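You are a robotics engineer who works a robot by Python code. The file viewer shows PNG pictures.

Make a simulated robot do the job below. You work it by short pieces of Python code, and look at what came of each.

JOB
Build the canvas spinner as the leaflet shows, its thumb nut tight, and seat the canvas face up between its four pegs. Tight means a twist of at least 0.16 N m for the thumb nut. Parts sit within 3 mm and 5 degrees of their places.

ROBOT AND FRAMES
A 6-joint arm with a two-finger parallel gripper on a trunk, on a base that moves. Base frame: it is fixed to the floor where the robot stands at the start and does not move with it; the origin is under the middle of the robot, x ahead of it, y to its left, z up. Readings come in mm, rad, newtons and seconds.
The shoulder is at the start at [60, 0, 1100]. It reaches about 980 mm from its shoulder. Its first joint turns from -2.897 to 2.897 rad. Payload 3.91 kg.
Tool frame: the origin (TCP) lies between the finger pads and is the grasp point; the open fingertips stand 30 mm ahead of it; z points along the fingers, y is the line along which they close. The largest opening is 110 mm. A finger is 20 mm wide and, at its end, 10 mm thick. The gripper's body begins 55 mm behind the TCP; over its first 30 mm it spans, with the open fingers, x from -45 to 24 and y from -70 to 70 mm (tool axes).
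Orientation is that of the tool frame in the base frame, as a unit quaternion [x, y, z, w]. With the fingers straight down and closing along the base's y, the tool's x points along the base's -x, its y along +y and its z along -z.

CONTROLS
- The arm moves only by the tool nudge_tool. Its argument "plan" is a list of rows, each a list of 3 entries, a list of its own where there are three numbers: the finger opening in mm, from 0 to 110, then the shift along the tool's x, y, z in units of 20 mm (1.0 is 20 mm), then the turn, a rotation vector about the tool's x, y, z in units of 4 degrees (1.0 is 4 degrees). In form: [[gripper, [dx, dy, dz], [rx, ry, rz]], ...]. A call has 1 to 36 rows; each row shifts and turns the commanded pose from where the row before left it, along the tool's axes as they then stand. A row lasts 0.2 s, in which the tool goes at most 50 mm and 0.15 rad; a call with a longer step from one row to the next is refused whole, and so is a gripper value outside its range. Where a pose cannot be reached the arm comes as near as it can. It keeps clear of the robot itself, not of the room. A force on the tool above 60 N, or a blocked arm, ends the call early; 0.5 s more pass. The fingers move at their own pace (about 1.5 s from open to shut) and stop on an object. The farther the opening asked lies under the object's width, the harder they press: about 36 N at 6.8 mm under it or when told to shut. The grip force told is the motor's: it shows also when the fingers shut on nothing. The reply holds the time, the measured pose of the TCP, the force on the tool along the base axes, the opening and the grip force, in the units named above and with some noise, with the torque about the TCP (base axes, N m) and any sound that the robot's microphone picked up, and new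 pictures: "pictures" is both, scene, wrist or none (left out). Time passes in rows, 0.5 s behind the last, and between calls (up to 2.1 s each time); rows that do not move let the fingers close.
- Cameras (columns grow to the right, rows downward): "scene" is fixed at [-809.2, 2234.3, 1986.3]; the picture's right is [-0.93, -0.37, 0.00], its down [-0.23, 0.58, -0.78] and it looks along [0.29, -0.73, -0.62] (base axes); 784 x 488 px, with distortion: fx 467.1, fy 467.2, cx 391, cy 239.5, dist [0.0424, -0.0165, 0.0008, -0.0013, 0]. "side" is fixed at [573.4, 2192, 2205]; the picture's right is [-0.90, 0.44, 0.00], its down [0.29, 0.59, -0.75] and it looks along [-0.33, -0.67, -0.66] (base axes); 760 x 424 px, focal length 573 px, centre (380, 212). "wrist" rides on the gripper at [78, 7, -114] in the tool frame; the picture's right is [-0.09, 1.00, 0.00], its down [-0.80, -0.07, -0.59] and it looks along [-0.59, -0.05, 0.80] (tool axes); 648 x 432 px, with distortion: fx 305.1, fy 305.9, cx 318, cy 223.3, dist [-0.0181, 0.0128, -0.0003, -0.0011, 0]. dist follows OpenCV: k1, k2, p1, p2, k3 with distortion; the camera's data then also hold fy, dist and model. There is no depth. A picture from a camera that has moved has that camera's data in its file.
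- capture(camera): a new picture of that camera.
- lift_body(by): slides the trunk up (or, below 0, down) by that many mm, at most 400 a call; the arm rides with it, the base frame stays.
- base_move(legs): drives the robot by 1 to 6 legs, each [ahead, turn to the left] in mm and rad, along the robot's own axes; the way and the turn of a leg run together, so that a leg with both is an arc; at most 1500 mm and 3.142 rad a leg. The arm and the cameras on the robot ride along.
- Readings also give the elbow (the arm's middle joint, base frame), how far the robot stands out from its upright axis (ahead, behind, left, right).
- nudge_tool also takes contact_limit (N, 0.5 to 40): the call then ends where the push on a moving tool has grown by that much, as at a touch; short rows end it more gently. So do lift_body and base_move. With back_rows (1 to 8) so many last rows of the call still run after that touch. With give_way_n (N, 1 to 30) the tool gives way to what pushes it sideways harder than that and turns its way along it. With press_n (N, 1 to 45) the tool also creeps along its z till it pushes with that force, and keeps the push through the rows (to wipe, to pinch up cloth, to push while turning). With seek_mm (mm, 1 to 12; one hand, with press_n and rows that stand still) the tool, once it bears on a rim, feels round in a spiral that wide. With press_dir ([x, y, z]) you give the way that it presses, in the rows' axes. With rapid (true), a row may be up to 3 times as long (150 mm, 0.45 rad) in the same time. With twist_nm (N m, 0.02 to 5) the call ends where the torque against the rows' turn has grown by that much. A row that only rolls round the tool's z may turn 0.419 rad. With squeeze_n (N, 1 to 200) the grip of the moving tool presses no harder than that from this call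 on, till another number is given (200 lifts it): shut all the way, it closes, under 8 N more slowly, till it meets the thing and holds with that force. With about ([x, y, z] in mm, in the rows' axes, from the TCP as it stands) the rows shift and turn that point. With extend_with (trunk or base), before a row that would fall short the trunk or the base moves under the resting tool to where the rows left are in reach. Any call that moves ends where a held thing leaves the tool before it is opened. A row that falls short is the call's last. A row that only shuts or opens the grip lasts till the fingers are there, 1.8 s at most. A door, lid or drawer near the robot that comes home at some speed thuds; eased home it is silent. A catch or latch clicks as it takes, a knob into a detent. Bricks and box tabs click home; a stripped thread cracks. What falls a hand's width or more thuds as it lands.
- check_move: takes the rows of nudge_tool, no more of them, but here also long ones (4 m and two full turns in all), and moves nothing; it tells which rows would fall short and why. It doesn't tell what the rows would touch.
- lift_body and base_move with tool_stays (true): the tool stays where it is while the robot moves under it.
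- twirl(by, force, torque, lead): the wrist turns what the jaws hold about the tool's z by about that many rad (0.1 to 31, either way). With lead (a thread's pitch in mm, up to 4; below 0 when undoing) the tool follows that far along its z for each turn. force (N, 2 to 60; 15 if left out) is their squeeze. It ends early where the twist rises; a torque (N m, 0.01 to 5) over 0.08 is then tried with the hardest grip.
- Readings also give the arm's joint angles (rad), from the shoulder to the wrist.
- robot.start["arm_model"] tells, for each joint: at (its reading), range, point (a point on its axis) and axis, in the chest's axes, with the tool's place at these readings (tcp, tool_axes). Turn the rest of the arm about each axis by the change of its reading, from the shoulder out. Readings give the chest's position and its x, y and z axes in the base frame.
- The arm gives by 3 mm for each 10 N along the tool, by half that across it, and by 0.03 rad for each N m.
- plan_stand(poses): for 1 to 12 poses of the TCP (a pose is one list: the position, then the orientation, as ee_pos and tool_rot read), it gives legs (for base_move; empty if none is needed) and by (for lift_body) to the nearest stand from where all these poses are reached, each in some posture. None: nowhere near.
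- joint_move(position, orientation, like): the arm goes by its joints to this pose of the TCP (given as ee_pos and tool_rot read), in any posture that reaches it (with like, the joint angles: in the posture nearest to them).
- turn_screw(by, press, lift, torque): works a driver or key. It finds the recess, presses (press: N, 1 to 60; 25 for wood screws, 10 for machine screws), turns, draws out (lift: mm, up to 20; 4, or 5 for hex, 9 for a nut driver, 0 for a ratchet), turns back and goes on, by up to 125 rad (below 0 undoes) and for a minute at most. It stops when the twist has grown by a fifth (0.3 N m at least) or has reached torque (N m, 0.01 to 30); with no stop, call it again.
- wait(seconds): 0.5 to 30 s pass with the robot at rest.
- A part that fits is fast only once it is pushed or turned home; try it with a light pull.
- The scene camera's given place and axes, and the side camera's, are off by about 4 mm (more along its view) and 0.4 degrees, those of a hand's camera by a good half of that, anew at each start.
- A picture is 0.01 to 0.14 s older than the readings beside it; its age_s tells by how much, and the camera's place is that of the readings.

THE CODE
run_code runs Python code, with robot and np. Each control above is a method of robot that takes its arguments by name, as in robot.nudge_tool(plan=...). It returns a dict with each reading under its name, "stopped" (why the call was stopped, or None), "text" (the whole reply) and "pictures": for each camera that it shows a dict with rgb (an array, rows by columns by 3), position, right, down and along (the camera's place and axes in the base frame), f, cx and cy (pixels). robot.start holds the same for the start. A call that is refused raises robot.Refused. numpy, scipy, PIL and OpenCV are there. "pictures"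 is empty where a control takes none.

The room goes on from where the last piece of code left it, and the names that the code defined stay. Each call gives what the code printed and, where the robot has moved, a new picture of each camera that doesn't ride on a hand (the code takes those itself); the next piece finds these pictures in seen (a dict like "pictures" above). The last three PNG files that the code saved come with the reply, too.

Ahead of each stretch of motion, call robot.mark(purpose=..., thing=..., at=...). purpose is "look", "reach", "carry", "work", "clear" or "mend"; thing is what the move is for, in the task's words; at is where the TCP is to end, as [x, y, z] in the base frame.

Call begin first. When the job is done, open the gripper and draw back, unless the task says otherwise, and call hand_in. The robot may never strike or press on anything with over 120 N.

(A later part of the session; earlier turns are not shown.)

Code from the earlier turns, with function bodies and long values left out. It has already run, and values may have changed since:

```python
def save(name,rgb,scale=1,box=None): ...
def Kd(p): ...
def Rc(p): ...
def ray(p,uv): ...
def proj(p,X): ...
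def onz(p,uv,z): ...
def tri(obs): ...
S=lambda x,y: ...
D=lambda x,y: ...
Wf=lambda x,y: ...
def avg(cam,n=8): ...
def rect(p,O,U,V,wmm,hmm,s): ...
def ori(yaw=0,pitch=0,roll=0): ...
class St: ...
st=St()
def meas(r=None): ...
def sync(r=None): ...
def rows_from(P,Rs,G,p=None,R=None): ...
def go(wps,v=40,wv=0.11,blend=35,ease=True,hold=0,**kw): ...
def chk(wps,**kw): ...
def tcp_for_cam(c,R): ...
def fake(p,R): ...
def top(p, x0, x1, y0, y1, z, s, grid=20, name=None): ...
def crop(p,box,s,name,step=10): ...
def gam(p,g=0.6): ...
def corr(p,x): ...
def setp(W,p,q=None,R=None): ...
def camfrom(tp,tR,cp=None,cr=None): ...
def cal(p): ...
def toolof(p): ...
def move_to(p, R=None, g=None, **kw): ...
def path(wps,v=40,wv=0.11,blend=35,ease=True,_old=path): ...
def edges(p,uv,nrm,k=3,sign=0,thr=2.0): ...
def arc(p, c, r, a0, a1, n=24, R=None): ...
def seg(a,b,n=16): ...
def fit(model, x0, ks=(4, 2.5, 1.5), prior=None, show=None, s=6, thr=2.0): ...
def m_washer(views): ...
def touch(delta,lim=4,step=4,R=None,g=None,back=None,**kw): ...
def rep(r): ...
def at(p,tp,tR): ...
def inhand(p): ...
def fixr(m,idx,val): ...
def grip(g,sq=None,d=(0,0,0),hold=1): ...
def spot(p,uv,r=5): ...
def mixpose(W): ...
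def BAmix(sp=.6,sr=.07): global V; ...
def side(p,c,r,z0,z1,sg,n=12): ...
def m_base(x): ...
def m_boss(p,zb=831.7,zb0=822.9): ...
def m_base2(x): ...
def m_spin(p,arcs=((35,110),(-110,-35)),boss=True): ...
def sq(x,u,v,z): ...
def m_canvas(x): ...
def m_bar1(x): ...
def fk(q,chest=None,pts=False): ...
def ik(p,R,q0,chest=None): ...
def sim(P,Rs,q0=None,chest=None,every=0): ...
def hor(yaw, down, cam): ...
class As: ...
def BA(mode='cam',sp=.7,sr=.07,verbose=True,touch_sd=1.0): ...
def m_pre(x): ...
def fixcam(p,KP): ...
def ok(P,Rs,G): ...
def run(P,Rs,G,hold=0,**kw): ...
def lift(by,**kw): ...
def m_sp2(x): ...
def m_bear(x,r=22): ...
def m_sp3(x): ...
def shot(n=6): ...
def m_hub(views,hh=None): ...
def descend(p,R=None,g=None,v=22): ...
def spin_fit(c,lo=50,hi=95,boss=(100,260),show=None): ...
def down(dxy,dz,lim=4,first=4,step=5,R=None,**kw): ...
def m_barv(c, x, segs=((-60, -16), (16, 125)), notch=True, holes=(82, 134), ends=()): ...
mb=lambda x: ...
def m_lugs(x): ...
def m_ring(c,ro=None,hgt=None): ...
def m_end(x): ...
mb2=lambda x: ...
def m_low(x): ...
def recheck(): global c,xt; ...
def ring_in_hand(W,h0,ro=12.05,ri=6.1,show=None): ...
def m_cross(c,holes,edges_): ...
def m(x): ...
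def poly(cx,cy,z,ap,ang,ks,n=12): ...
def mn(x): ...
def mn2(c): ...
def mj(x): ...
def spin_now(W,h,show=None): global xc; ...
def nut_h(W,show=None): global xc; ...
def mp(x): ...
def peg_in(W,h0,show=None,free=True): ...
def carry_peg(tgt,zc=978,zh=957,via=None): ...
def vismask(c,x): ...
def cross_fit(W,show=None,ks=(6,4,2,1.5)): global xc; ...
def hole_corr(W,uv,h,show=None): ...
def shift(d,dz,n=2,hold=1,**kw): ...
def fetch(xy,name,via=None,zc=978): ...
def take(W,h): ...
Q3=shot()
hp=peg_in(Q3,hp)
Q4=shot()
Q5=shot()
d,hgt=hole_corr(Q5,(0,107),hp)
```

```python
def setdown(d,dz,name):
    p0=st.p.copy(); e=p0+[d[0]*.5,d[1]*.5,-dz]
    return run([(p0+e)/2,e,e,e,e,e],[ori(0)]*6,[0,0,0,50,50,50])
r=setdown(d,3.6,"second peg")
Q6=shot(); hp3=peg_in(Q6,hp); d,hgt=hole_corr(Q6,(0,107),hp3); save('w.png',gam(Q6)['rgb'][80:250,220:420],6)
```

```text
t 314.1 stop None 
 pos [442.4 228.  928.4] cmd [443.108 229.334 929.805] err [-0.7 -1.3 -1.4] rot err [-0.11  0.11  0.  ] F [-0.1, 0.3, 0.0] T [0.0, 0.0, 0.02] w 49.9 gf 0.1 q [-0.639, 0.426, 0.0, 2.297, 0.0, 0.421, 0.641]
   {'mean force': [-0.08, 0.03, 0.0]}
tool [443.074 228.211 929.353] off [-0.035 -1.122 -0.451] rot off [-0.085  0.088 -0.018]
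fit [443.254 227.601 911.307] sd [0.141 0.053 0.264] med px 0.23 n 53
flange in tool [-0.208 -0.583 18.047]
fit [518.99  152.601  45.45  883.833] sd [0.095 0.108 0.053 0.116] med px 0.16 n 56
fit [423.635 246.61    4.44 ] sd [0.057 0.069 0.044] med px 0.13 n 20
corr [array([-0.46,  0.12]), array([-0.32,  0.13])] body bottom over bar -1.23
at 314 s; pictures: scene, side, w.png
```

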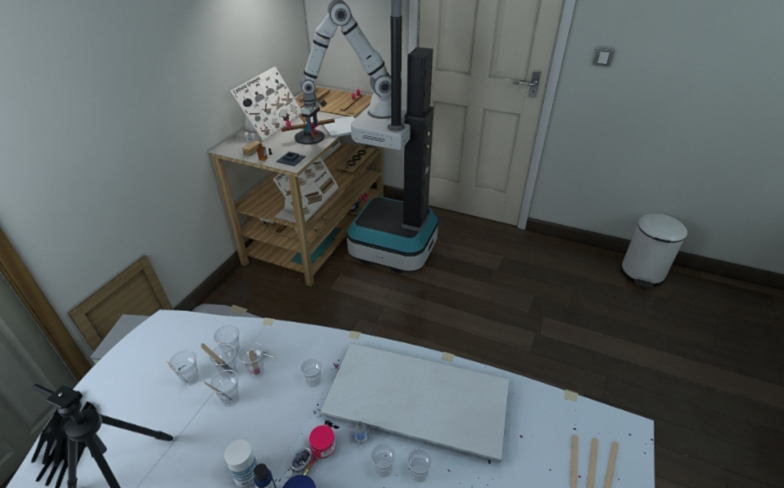

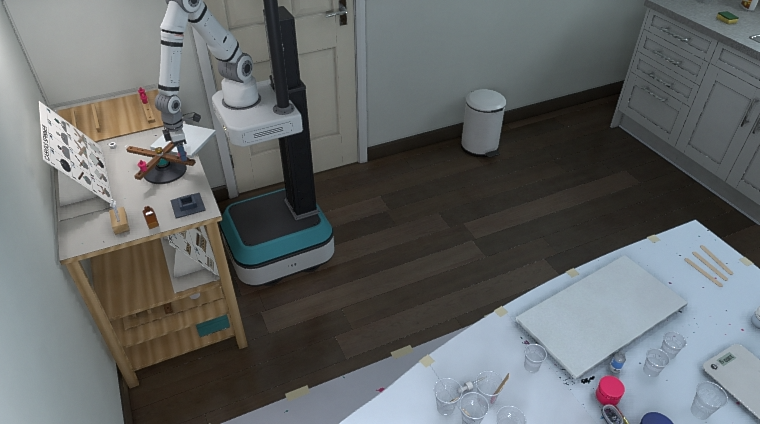

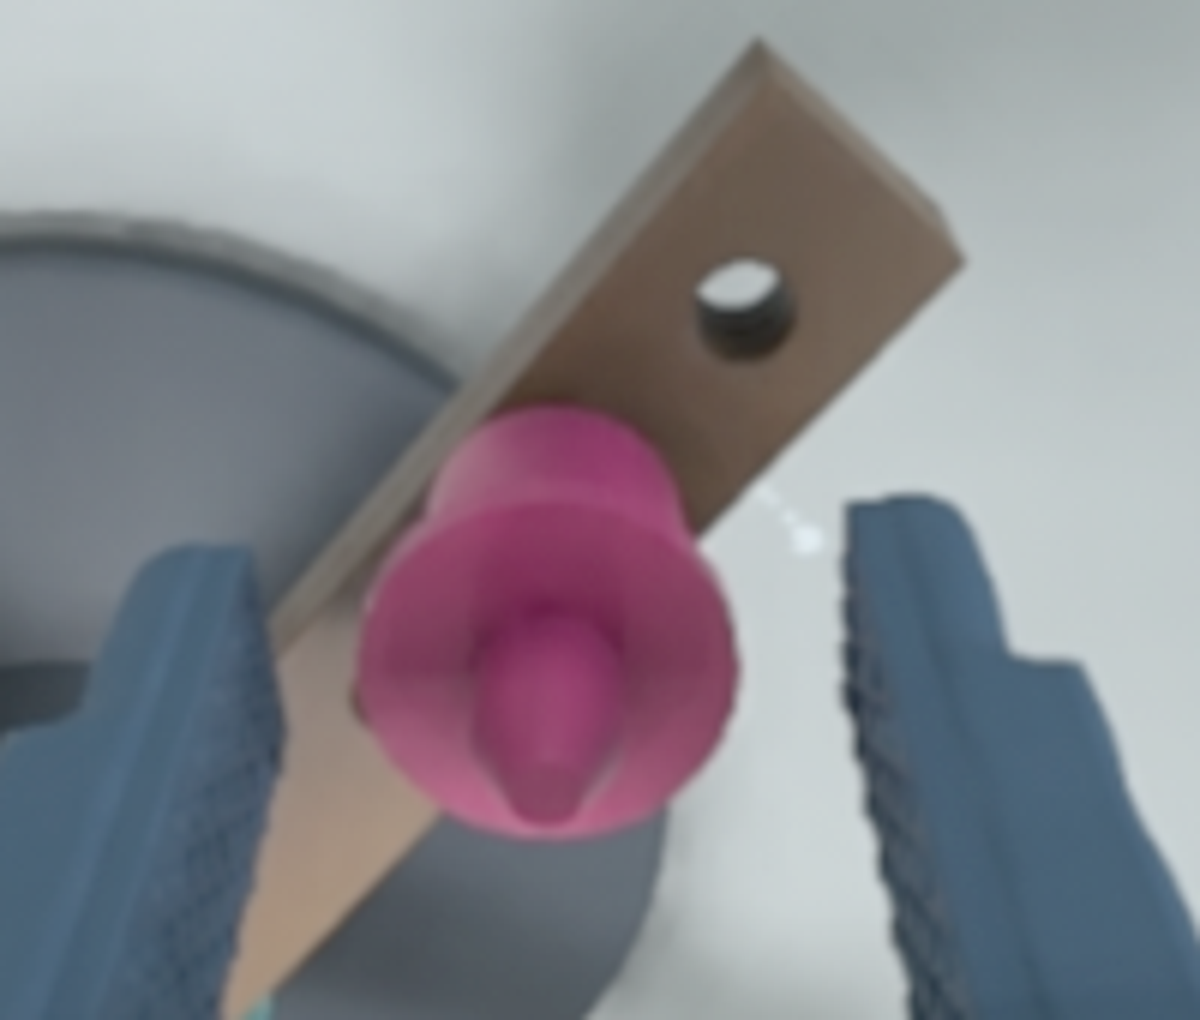

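```python
placed=[(107,0),(0,107)]
Q1,h=fetch((503.5,-392.5),"third peg")
save('w.png',gam(Q1)['rgb'],1)
```

```text
[14. 28. 29. 40. 40. 40. 40. 40. 40. 40. 40. 40. 40. 40. 40. 40. 40. 34. 27. 14.]
t 319.3 stop None 
 pos [ 502.2 -390.6  866.4] cmd [ 502.5 -392.5  869. ] err [-0.3  1.9 -2.6] rot err [ 0.   -0.11  0.  ] F [0.1, 0.4, 0.2] T [-0.01, -0.01, 0.02] w 49.9 gf 0.1 q [0.815, 0.78, 0.0, 1.803, 0.002, 0.557, -0.817]
tool [ 501.819 -390.984  867.534] off [-0.681  1.516 -1.466] rot off [-0.057 -0.018  0.001]
fit [ 501.254 -390.761  851.418] sd [0.143 0.059 0.234] med px 0.16 n 52
flange in tool [ 0.57   0.239 16.116]
at 319 s; pictures: scene, side, f.png, w.png
```

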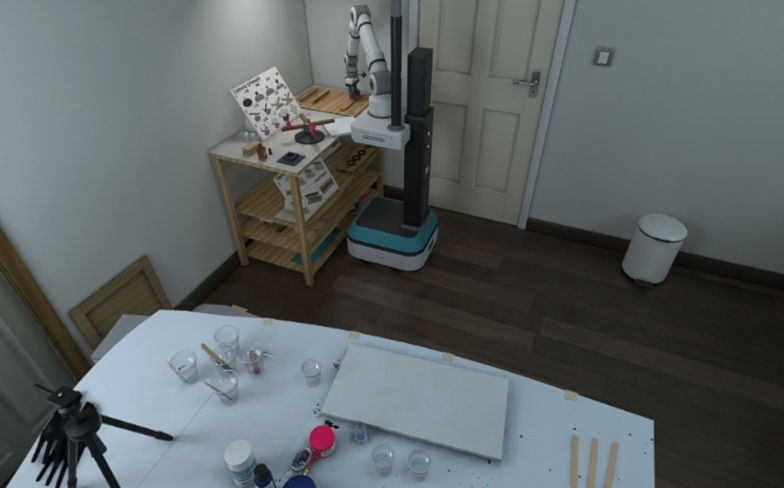

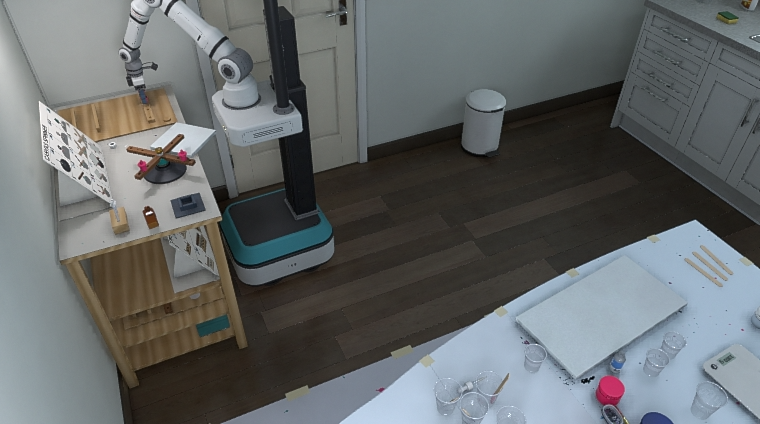

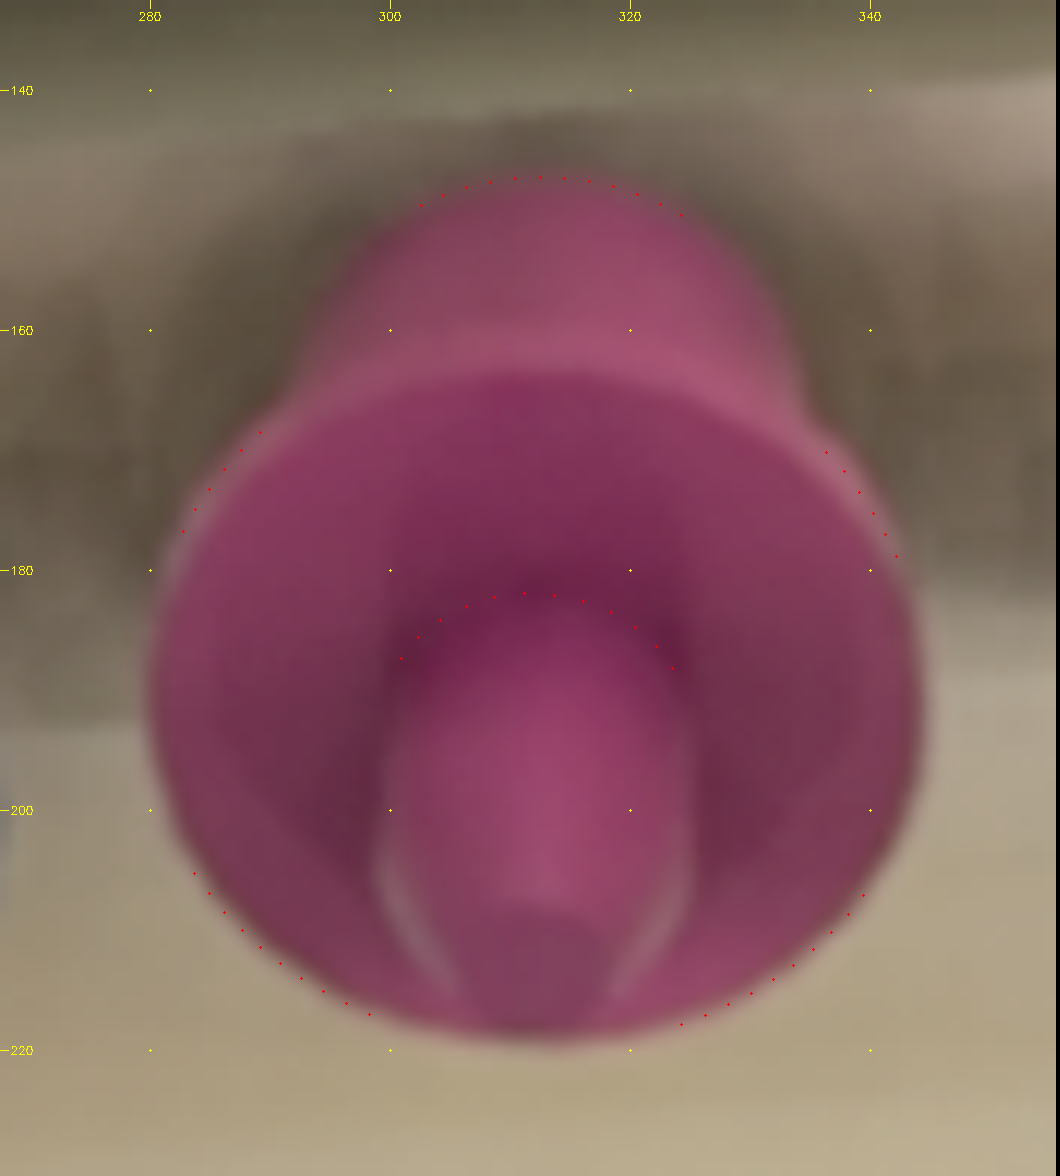

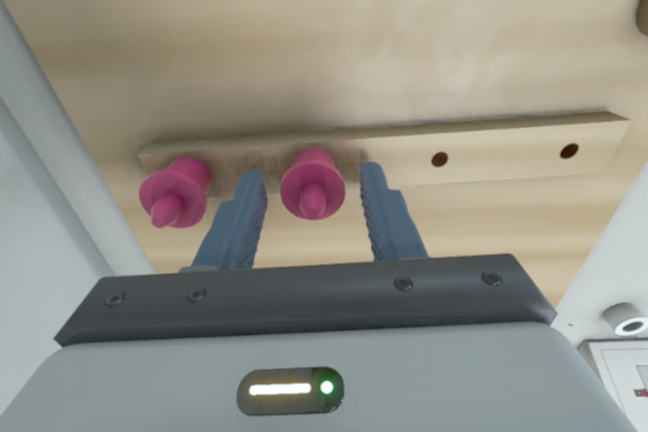

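```python
Q2,hp=take(Q1,h)
assert abs(st.last['width']-30.8)<1
robot.mark(purpose="carry",thing="third peg",at=[595,78,929])
r=carry_peg((595.5,78),zc=972,zh=950)
Q3=shot(); save('w.png',gam(Q3)['rgb'],2); hp=peg_in(Q3,hp); d,hgt=hole_corr(Q3,(0,-107),hp,'f.png')
```

```text
t 321.0 stop None 
 pos [ 501.8 -390.5  866.9] cmd [ 501.391 -390.792  867.534] err [ 0.4  0.3 -0.6] rot err [ 0.06  0.02 -0.  ] F [-0.7, -0.7, -0.1] T [-0.01, -0.01, 0.01] w 30.8 gf 22.4 q [0.817, 0.78, 0.0, 1.805, 0.002, 0.557, -0.817]
   {'mean force': [0.09, -0.36, 0.57]}
tool [ 501.404 -390.882  868.023] off [ 0.012 -0.09   0.49 ] rot off [-0.005  0.049  0.008]
fit [ 500.429 -391.252  851.689] sd [0.167 0.066 0.268] med px 0.37 n 50
flange in tool [ 0.966 -0.352 16.336]
20 [ 3.  5.  7. 10. 14. 29. 29. 39. 40. 40. 40. 40. 40. 40. 40. 40. 40. 40. 23. 14.]
t 325.7 stop None 
 pos [597.6  78.6 953.5] cmd [595.5  78.  950. ] err [2.1 0.6 3.5] rot err [ 0.34 -0.23 -0.11] F [-0.7, 0.1, 0.0] T [0.01, 0.0, 0.0] w 30.8 gf 22.4 q [-0.166, 0.503, 0.0, 2.028, 0.009, 0.606, 0.159]
tool [597.866  78.098 954.22 ] off [2.366 0.098 4.22 ] rot off [ 0.306 -0.259 -0.126]
fit [597.002  77.797 937.806] sd [0.147 0.049 0.246] med px 0.17 n 52
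flange in tool [ 0.937 -0.39  16.408]
fit [519.499 153.888  45.135 882.631] sd [0.041 0.102 0.056 0.154] med px 0.12 n 56
fit [577.59   96.147   4.33 ] sd [0.06  0.074 0.047] med px 0.09 n 20
corr [array([-1.85,  0.4 ]), array([-1.87,  0.5 ])] body bottom over bar 26.48
at 326 s; pictures: scene, side, w.png, f.png
```

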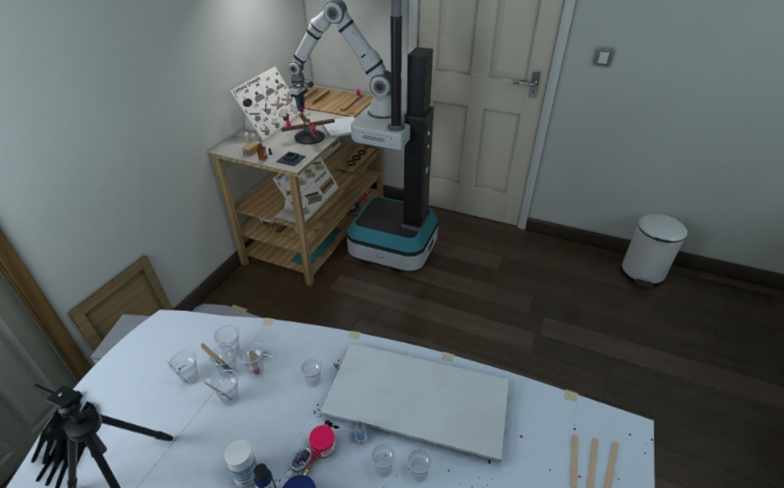

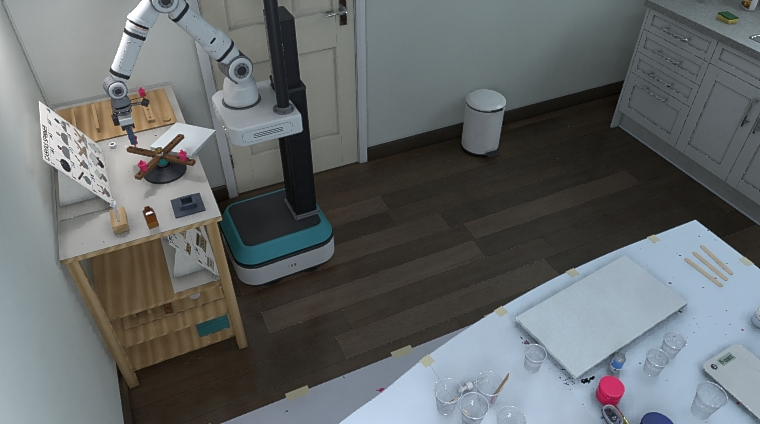

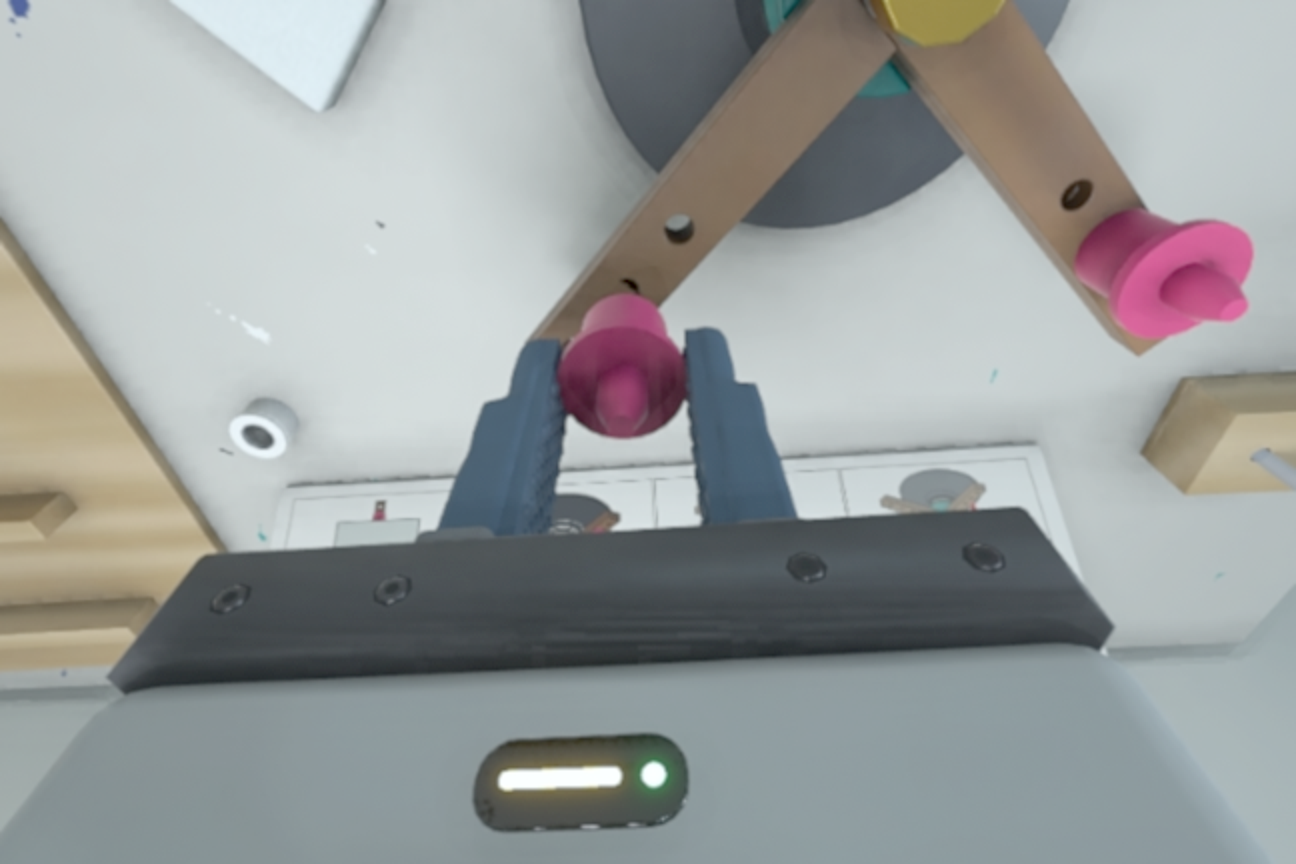

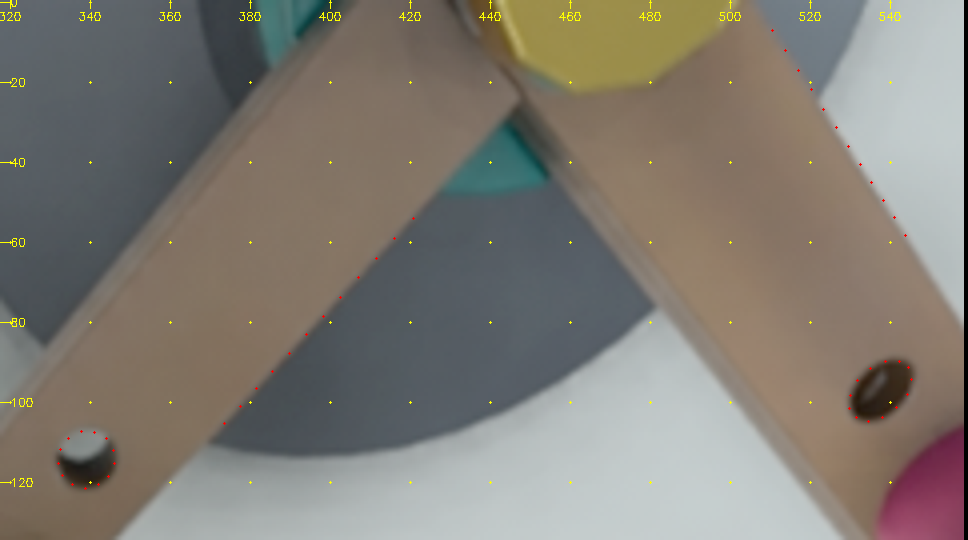

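```python
r=shift(d*0.7,9,3)
Q4=shot(); d,hgt=hole_corr(Q4,(0,-107),hp)
```

```text
t 326.9 stop None 
 pos [593.5  79.7 942. ] cmd [596.564  78.411 945.22 ] err [-3.1  1.3 -3.2] rot err [-0.34 -0.11  0.  ] F [0.0, 0.4, -0.1] T [-0.04, -0.02, -0.02] w 30.8 gf 22.8 q [-0.173, 0.522, 0.0, 2.04, -0.01, 0.583, 0.182]
tool [593.976  78.827 942.686] off [-2.588  0.416 -2.534] rot off [-0.299  0.042 -0.046]
fit [519.155 154.186  45.191 882.894] sd [0.045 0.105 0.063 0.153] med px 0.17 n 56
fit [577.252  96.504   4.367] sd [0.059 0.07  0.045] med px 0.11 n 20
corr [array([2.07, 0.63]), array([1.99, 0.74])] body bottom over bar 14.69
at 327 s; pictures: scene, side
```

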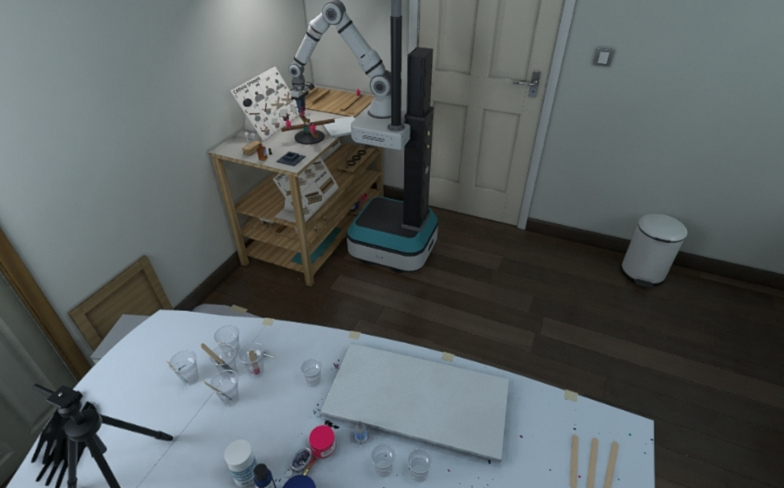

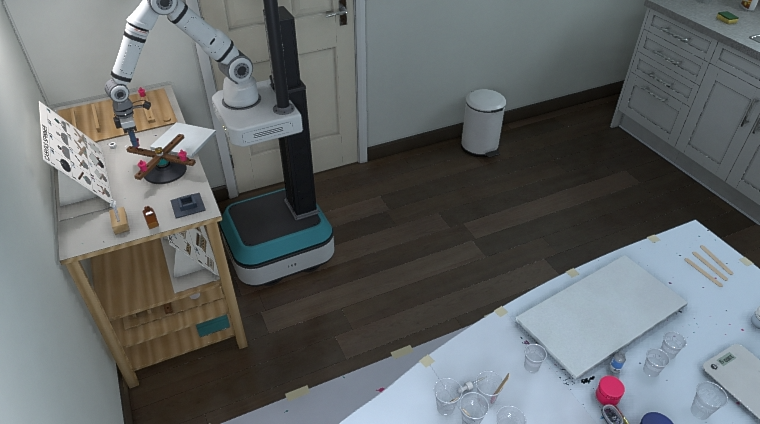

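```python
r=shift(d*0.85,0,1,hold=13,press_n=3)
Q5=shot(); hp3=peg_in(Q5,hp); d,hgt=hole_corr(Q5,(0,-107),hp); save('w.png',gam(Q5)['rgb'][80:250,220:420],6)
```

```text
t 329.9 stop None 
 pos [596.2  79.  935.2] cmd [595.702  79.412 942.686] err [ 0.5 -0.4 -7.5] rot err [0.11 0.11 0.  ] F [2.2, -1.7, 1.2] T [-0.08, -0.11, 0.0] w 30.8 gf 22.8 q [-0.171, 0.539, 0.0, 2.033, -0.002, 0.567, 0.173]
   {'mean force': [1.18, -1.04, 0.77]}
tool [596.38   79.347 935.89 ] off [ 0.678 -0.065 -6.796] rot off [ 0.043  0.048 -0.06 ]
fit [595.303  78.898 919.715] sd [0.147 0.055 0.266] med px 0.22 n 53
flange in tool [ 1.063 -0.462 16.175]
fit [518.973 154.297  44.766 883.069] sd [0.038 0.081 0.049 0.123] med px 0.11 n 56
fit [576.703  96.14    4.272] sd [0.063 0.063 0.045] med px 0.12 n 20
corr [array([-1.07, -0.67]), array([-1.09, -0.61])] body bottom over bar 7.71
at 330 s; pictures: scene, side, w.png
```

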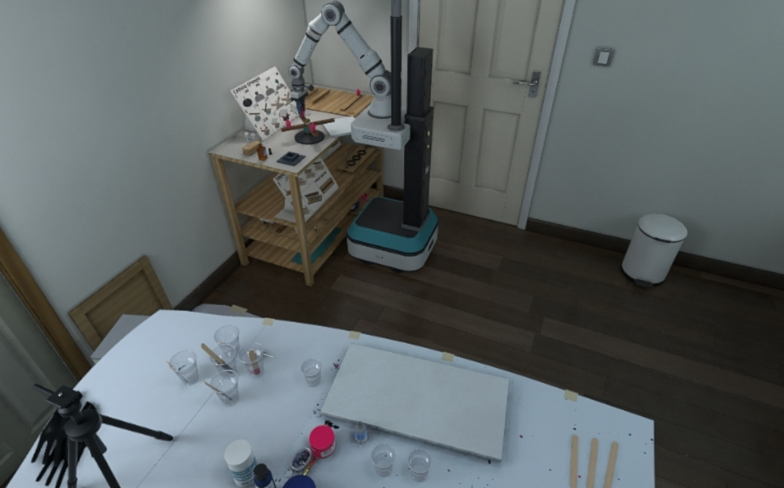

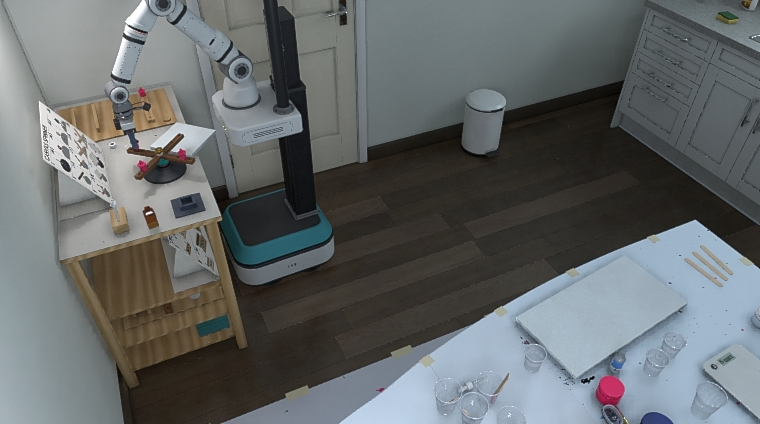

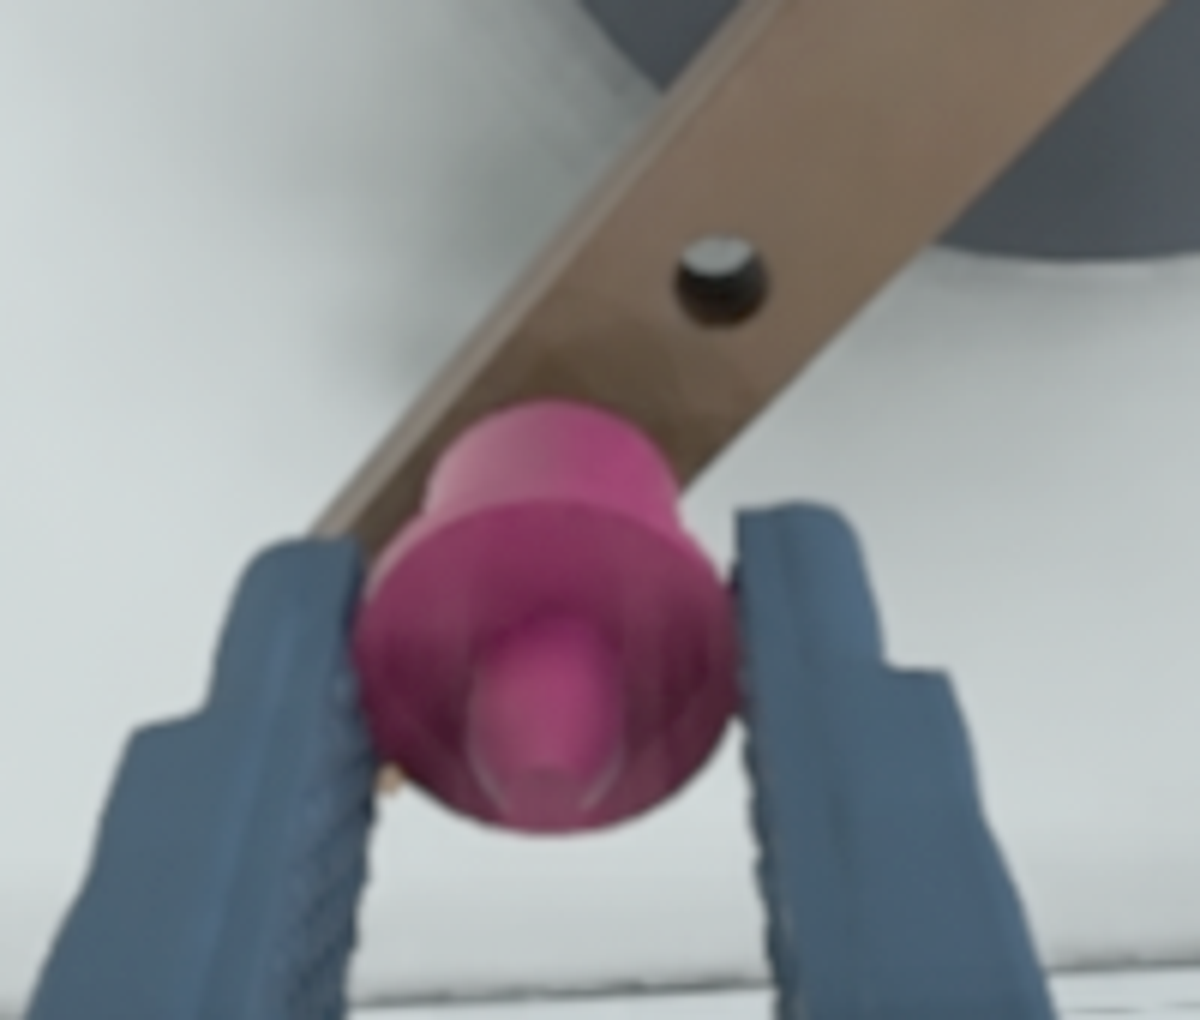

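```python
r=shift([0.5,-0.6],0,1,hold=7,press_n=3.5)
Q5=shot(); hp3=peg_in(Q5,hp); d,hgt=hole_corr(Q5,(0,-107),hp); save('w.png',gam(Q5)['rgb'][80:250,220:420],6)
```

```text
t 331.9 stop None 
 pos [596.6  80.1 927.3] cmd [596.88   78.747 935.89 ] err [-0.3  1.4 -8.6] rot err [-0.11  0.    0.46] F [-0.9, -0.7, -0.7] T [-0.04, -0.02, 0.05] w 30.8 gf 22.7 q [-0.171, 0.555, 0.0, 2.035, -0.002, 0.55, 0.164]
   {'mean force': [-0.06, 0.07, -0.41]}
tool [596.523  79.274 927.967] off [-0.357  0.527 -7.923] rot off [-0.085  0.037  0.492]
fit [595.696  78.773 911.435] sd [0.132 0.049 0.227] med px 0.13 n 53
flange in tool [ 0.82  -0.47  16.533]
fit [519.581 154.214  44.912 882.796] sd [0.039 0.097 0.06  0.13 ] med px 0.14 n 56
fit [577.453  96.329   4.408] sd [0.057 0.061 0.042] med px 0.09 n 20
corr [array([-0.43, -0.36]), array([-0.45, -0.17])] body bottom over bar 0.06
at 332 s; pictures: scene, side, w.png
```

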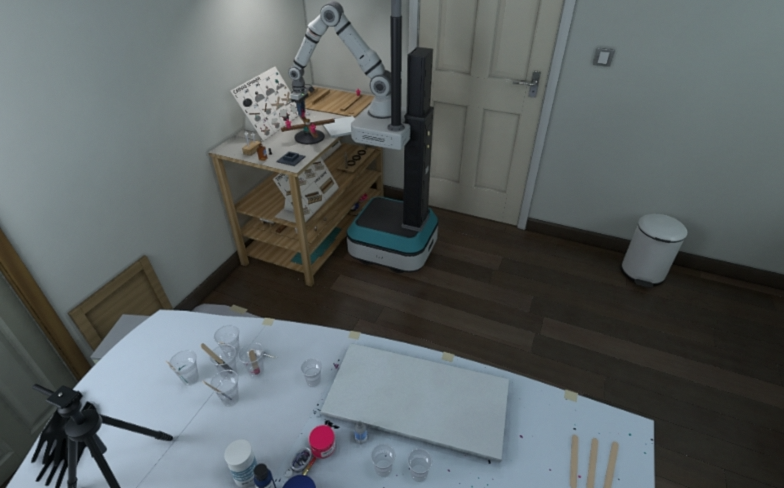

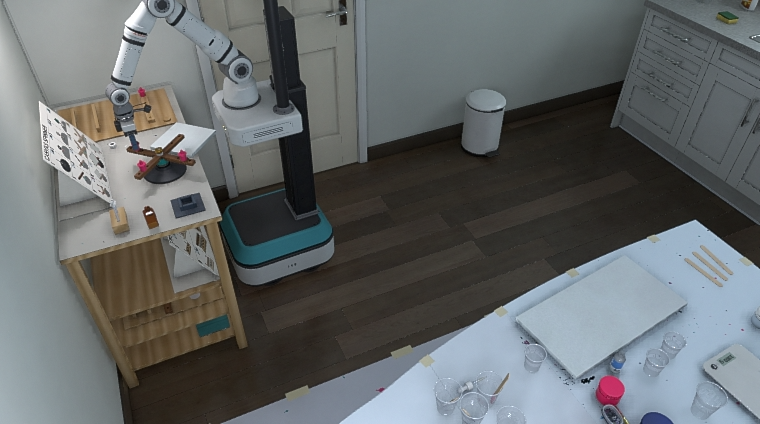

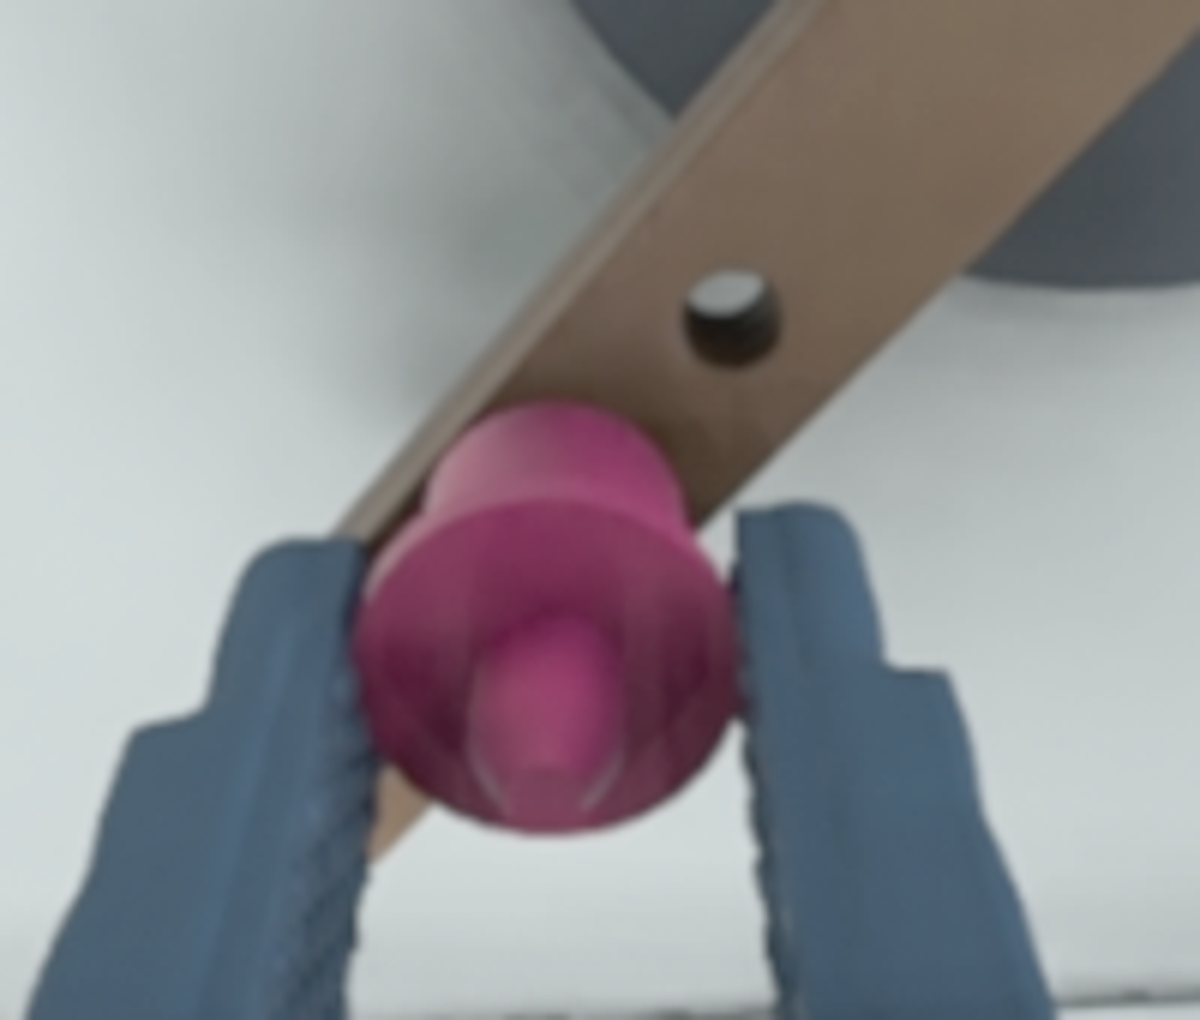

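```python
robot.mark(purpose="clear",thing="third peg",at=[596,79,980])
r=grip(50,d=(0,0,-0.5),hold=2)
Q6=shot(); hp3=peg_in(Q6,hp); d,hgt=hole_corr(Q6,(0,-107),hp3); save('g.png',gam(Q6)['rgb'][80:250,220:420],4)
assert abs(hgt+1)<1.5
placed=[(107,0),(0,107),(0,-107)]
Q1,h=fetch((502,-463),"fourth peg",zc=972)
```

```text
t 333.1 stop None 
 pos [596.7  80.1 927.1] cmd [596.523  79.274 927.467] err [ 0.2  0.8 -0.4] rot err [-0.03 -0.04 -0.03] F [0.4, 0.0, 0.4] T [0.0, 0.0, 0.01] w 49.5 gf 0.1 q [-0.171, 0.557, 0.0, 2.035, -0.002, 0.55, 0.164]
   {'mean force': [-0.27, 0.21, 0.42]}
tool [596.673  79.268 927.767] off [ 0.15  -0.006  0.3  ] rot off [-0.003  0.    -0.001]
fit [595.603  78.755 911.159] sd [0.131 0.046 0.22 ] med px 0.12 n 51
flange in tool [ 1.063 -0.478 16.61 ]
fit [519.587 154.187  44.922 882.77 ] sd [0.038 0.091 0.055 0.123] med px 0.13 n 56
fit [577.469  96.291   4.393] sd [0.062 0.062 0.044] med px 0.15 n 20
corr [array([-0.43, -0.27]), array([-0.45, -0.1 ])] body bottom over bar -0.31
[14. 27. 30. 40. 40. 40. 40. 40. 40. 40. 40. 40. 40. 40. 40. 36. 25. 14.]
t 338.1 stop None 
 pos [ 499.1 -462.   865.4] cmd [ 501 -463  869] err [-1.9  1.  -3.6] rot err [0.11 0.   0.11] F [0.3, 0.2, -0.6] T [-0.01, -0.03, 0.03] w 49.5 gf 0.0 q [0.904, 0.869, 0.0, 1.604, 0.003, 0.67, -0.908]
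tool [ 498.765 -462.383  865.572] off [-2.235  0.617 -3.428] rot off [0.084 0.023 0.037]
fit [ 501.557 -460.387  850.767] sd [0.142 0.051 0.225] med px 0.15 n 52
flange in tool [-2.799  1.972 14.807]
at 338 s; pictures: scene, side, g.png, f.png
```

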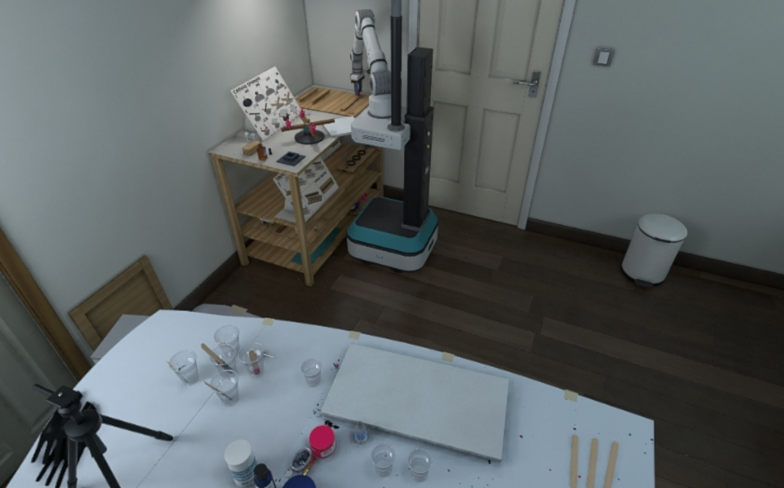

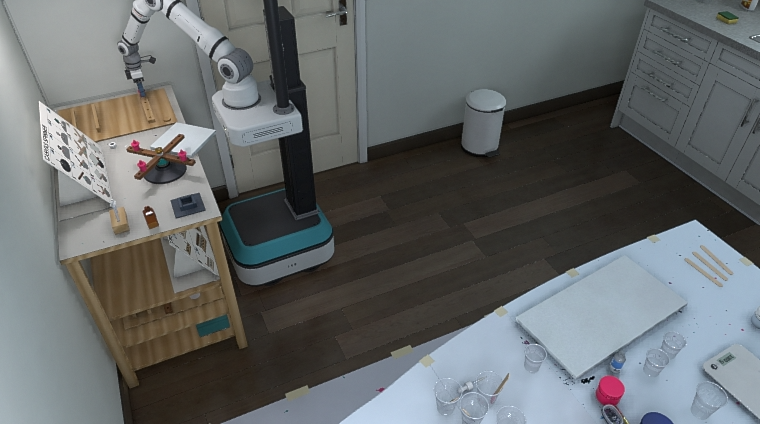

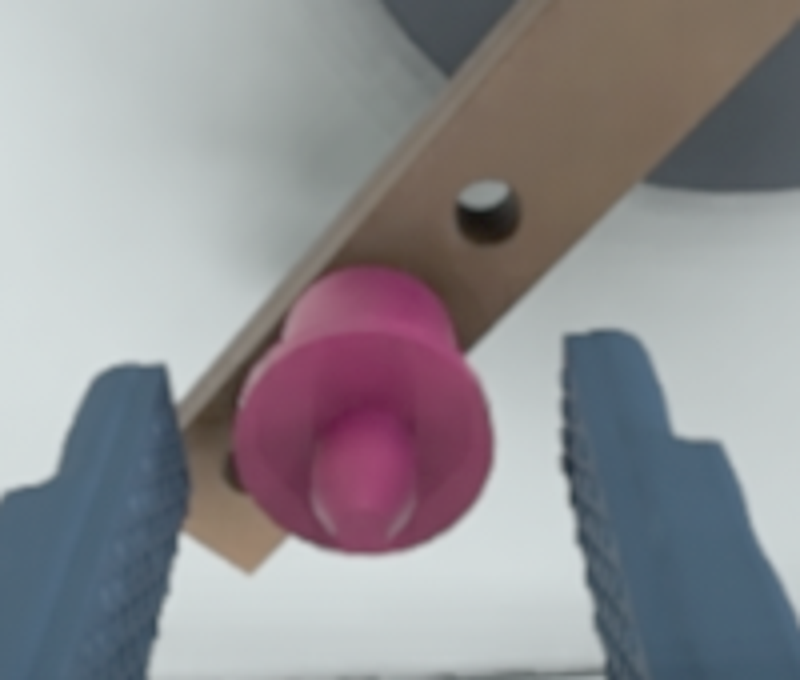

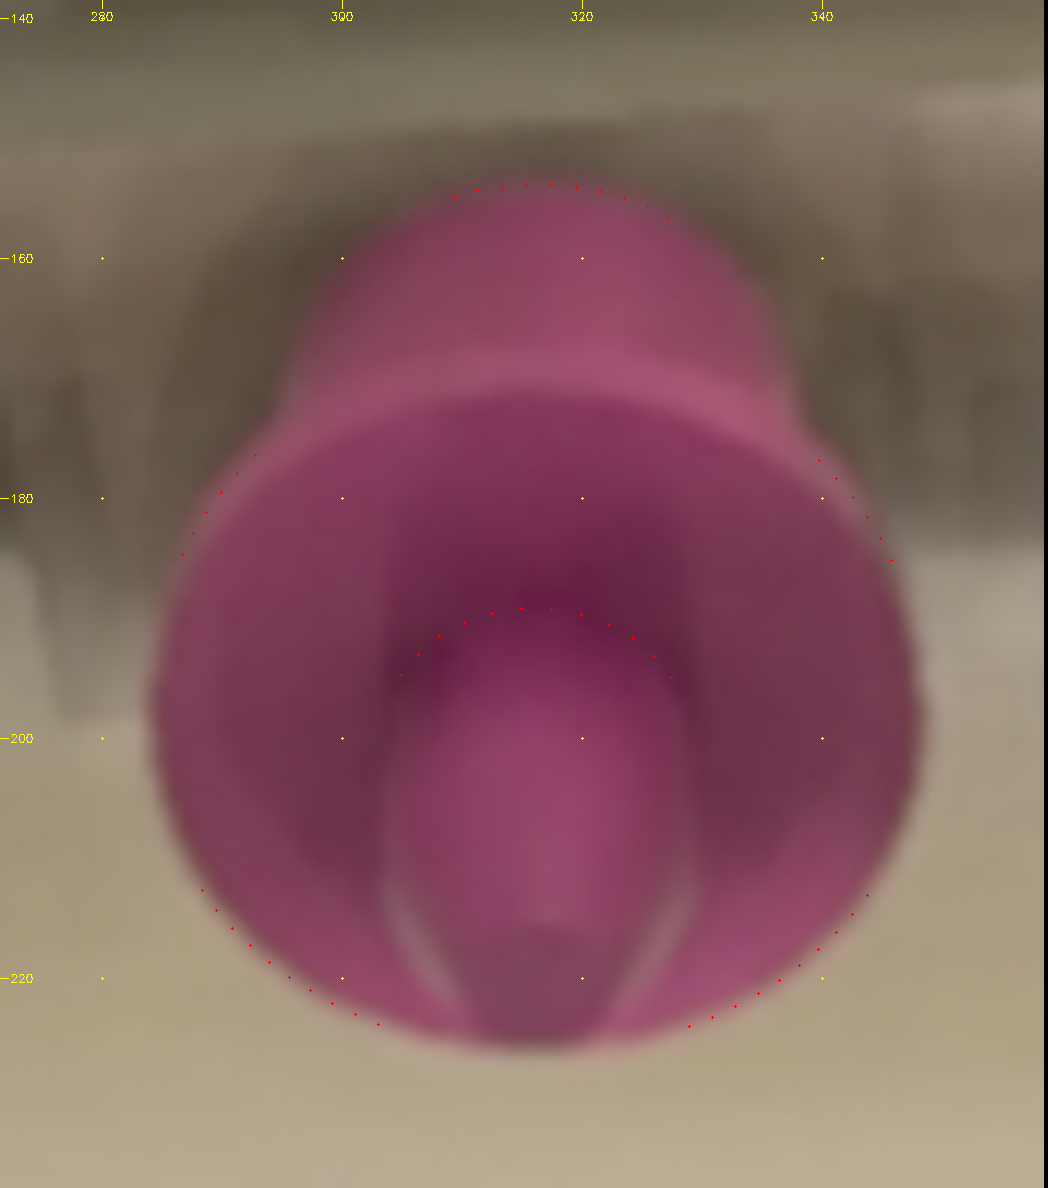

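```python
Q2,hp=take(Q1,h)
assert abs(st.last['width']-30.8)<1
robot.mark(purpose="carry",thing="fourth peg",at=[443.5,78,927])
r=carry_peg((443.5,78),zc=970,zh=948)
Q3=shot(); save('w.png',gam(Q3)['rgb'],2); hp=peg_in(Q3,hp,'g.png'); d,hgt=hole_corr(Q3,(-107,0),hp,'f.png')
```

```text
t 339.2 stop None 
 pos [ 501.4 -461.3  867.4] cmd [ 500.863 -460.804  865.574] err [ 0.5 -0.5  1.8] rot err [ 0.03 -0.02  0.08] F [0.1, -0.4, 0.8] T [0.0, 0.0, 0.0] w 30.7 gf 22.7 q [0.901, 0.869, 0.0, 1.6, 0.003, 0.675, -0.902]
   {'mean force': [0.21, 0.41, -0.11]}
tool [ 501.219 -462.666  867.324] off [ 0.356 -1.862  1.751] rot off [ 0.03  -0.004 -0.026]
fit [ 501.296 -462.806  852.279] sd [0.149 0.057 0.235] med px 0.15 n 52
flange in tool [-0.082 -0.17  15.045]
21 [ 3.  5.  7. 10. 14. 30. 30. 41. 41. 41. 41. 41. 41. 41. 41. 41. 41. 41. 41. 24. 14.]
t 343.9 stop None 
 pos [443.4  78.1 947.8] cmd [443.5  78.  948. ] err [-0.1  0.1 -0.2] rot err [0.11 0.   0.11] F [-0.5, 0.2, -0.3] T [0.01, -0.02, 0.01] w 30.7 gf 22.6 q [-0.246, 0.283, 0.0, 2.48, 0.009, 0.377, 0.237]
tool [443.937  78.49  948.05 ] off [0.437 0.49  0.05 ] rot off [0.151 0.04  0.01 ]
fit [444.049  78.379 933.011] sd [0.127 0.049 0.213] med px 0.1 n 48
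flange in tool [-0.122 -0.151 15.038]
fit [518.724 153.486  45.164 884.132] sd [0.066 0.086 0.041 0.103] med px 0.18 n 57
fit [424.427  58.447   4.473] sd [0.063 0.077 0.049] med px 0.16 n 20
corr [array([-0.74, -0.87]), array([-0.56, -0.89])] body bottom over bar 20.18
at 344 s; pictures: scene, side, w.png, g.png, f.png
```

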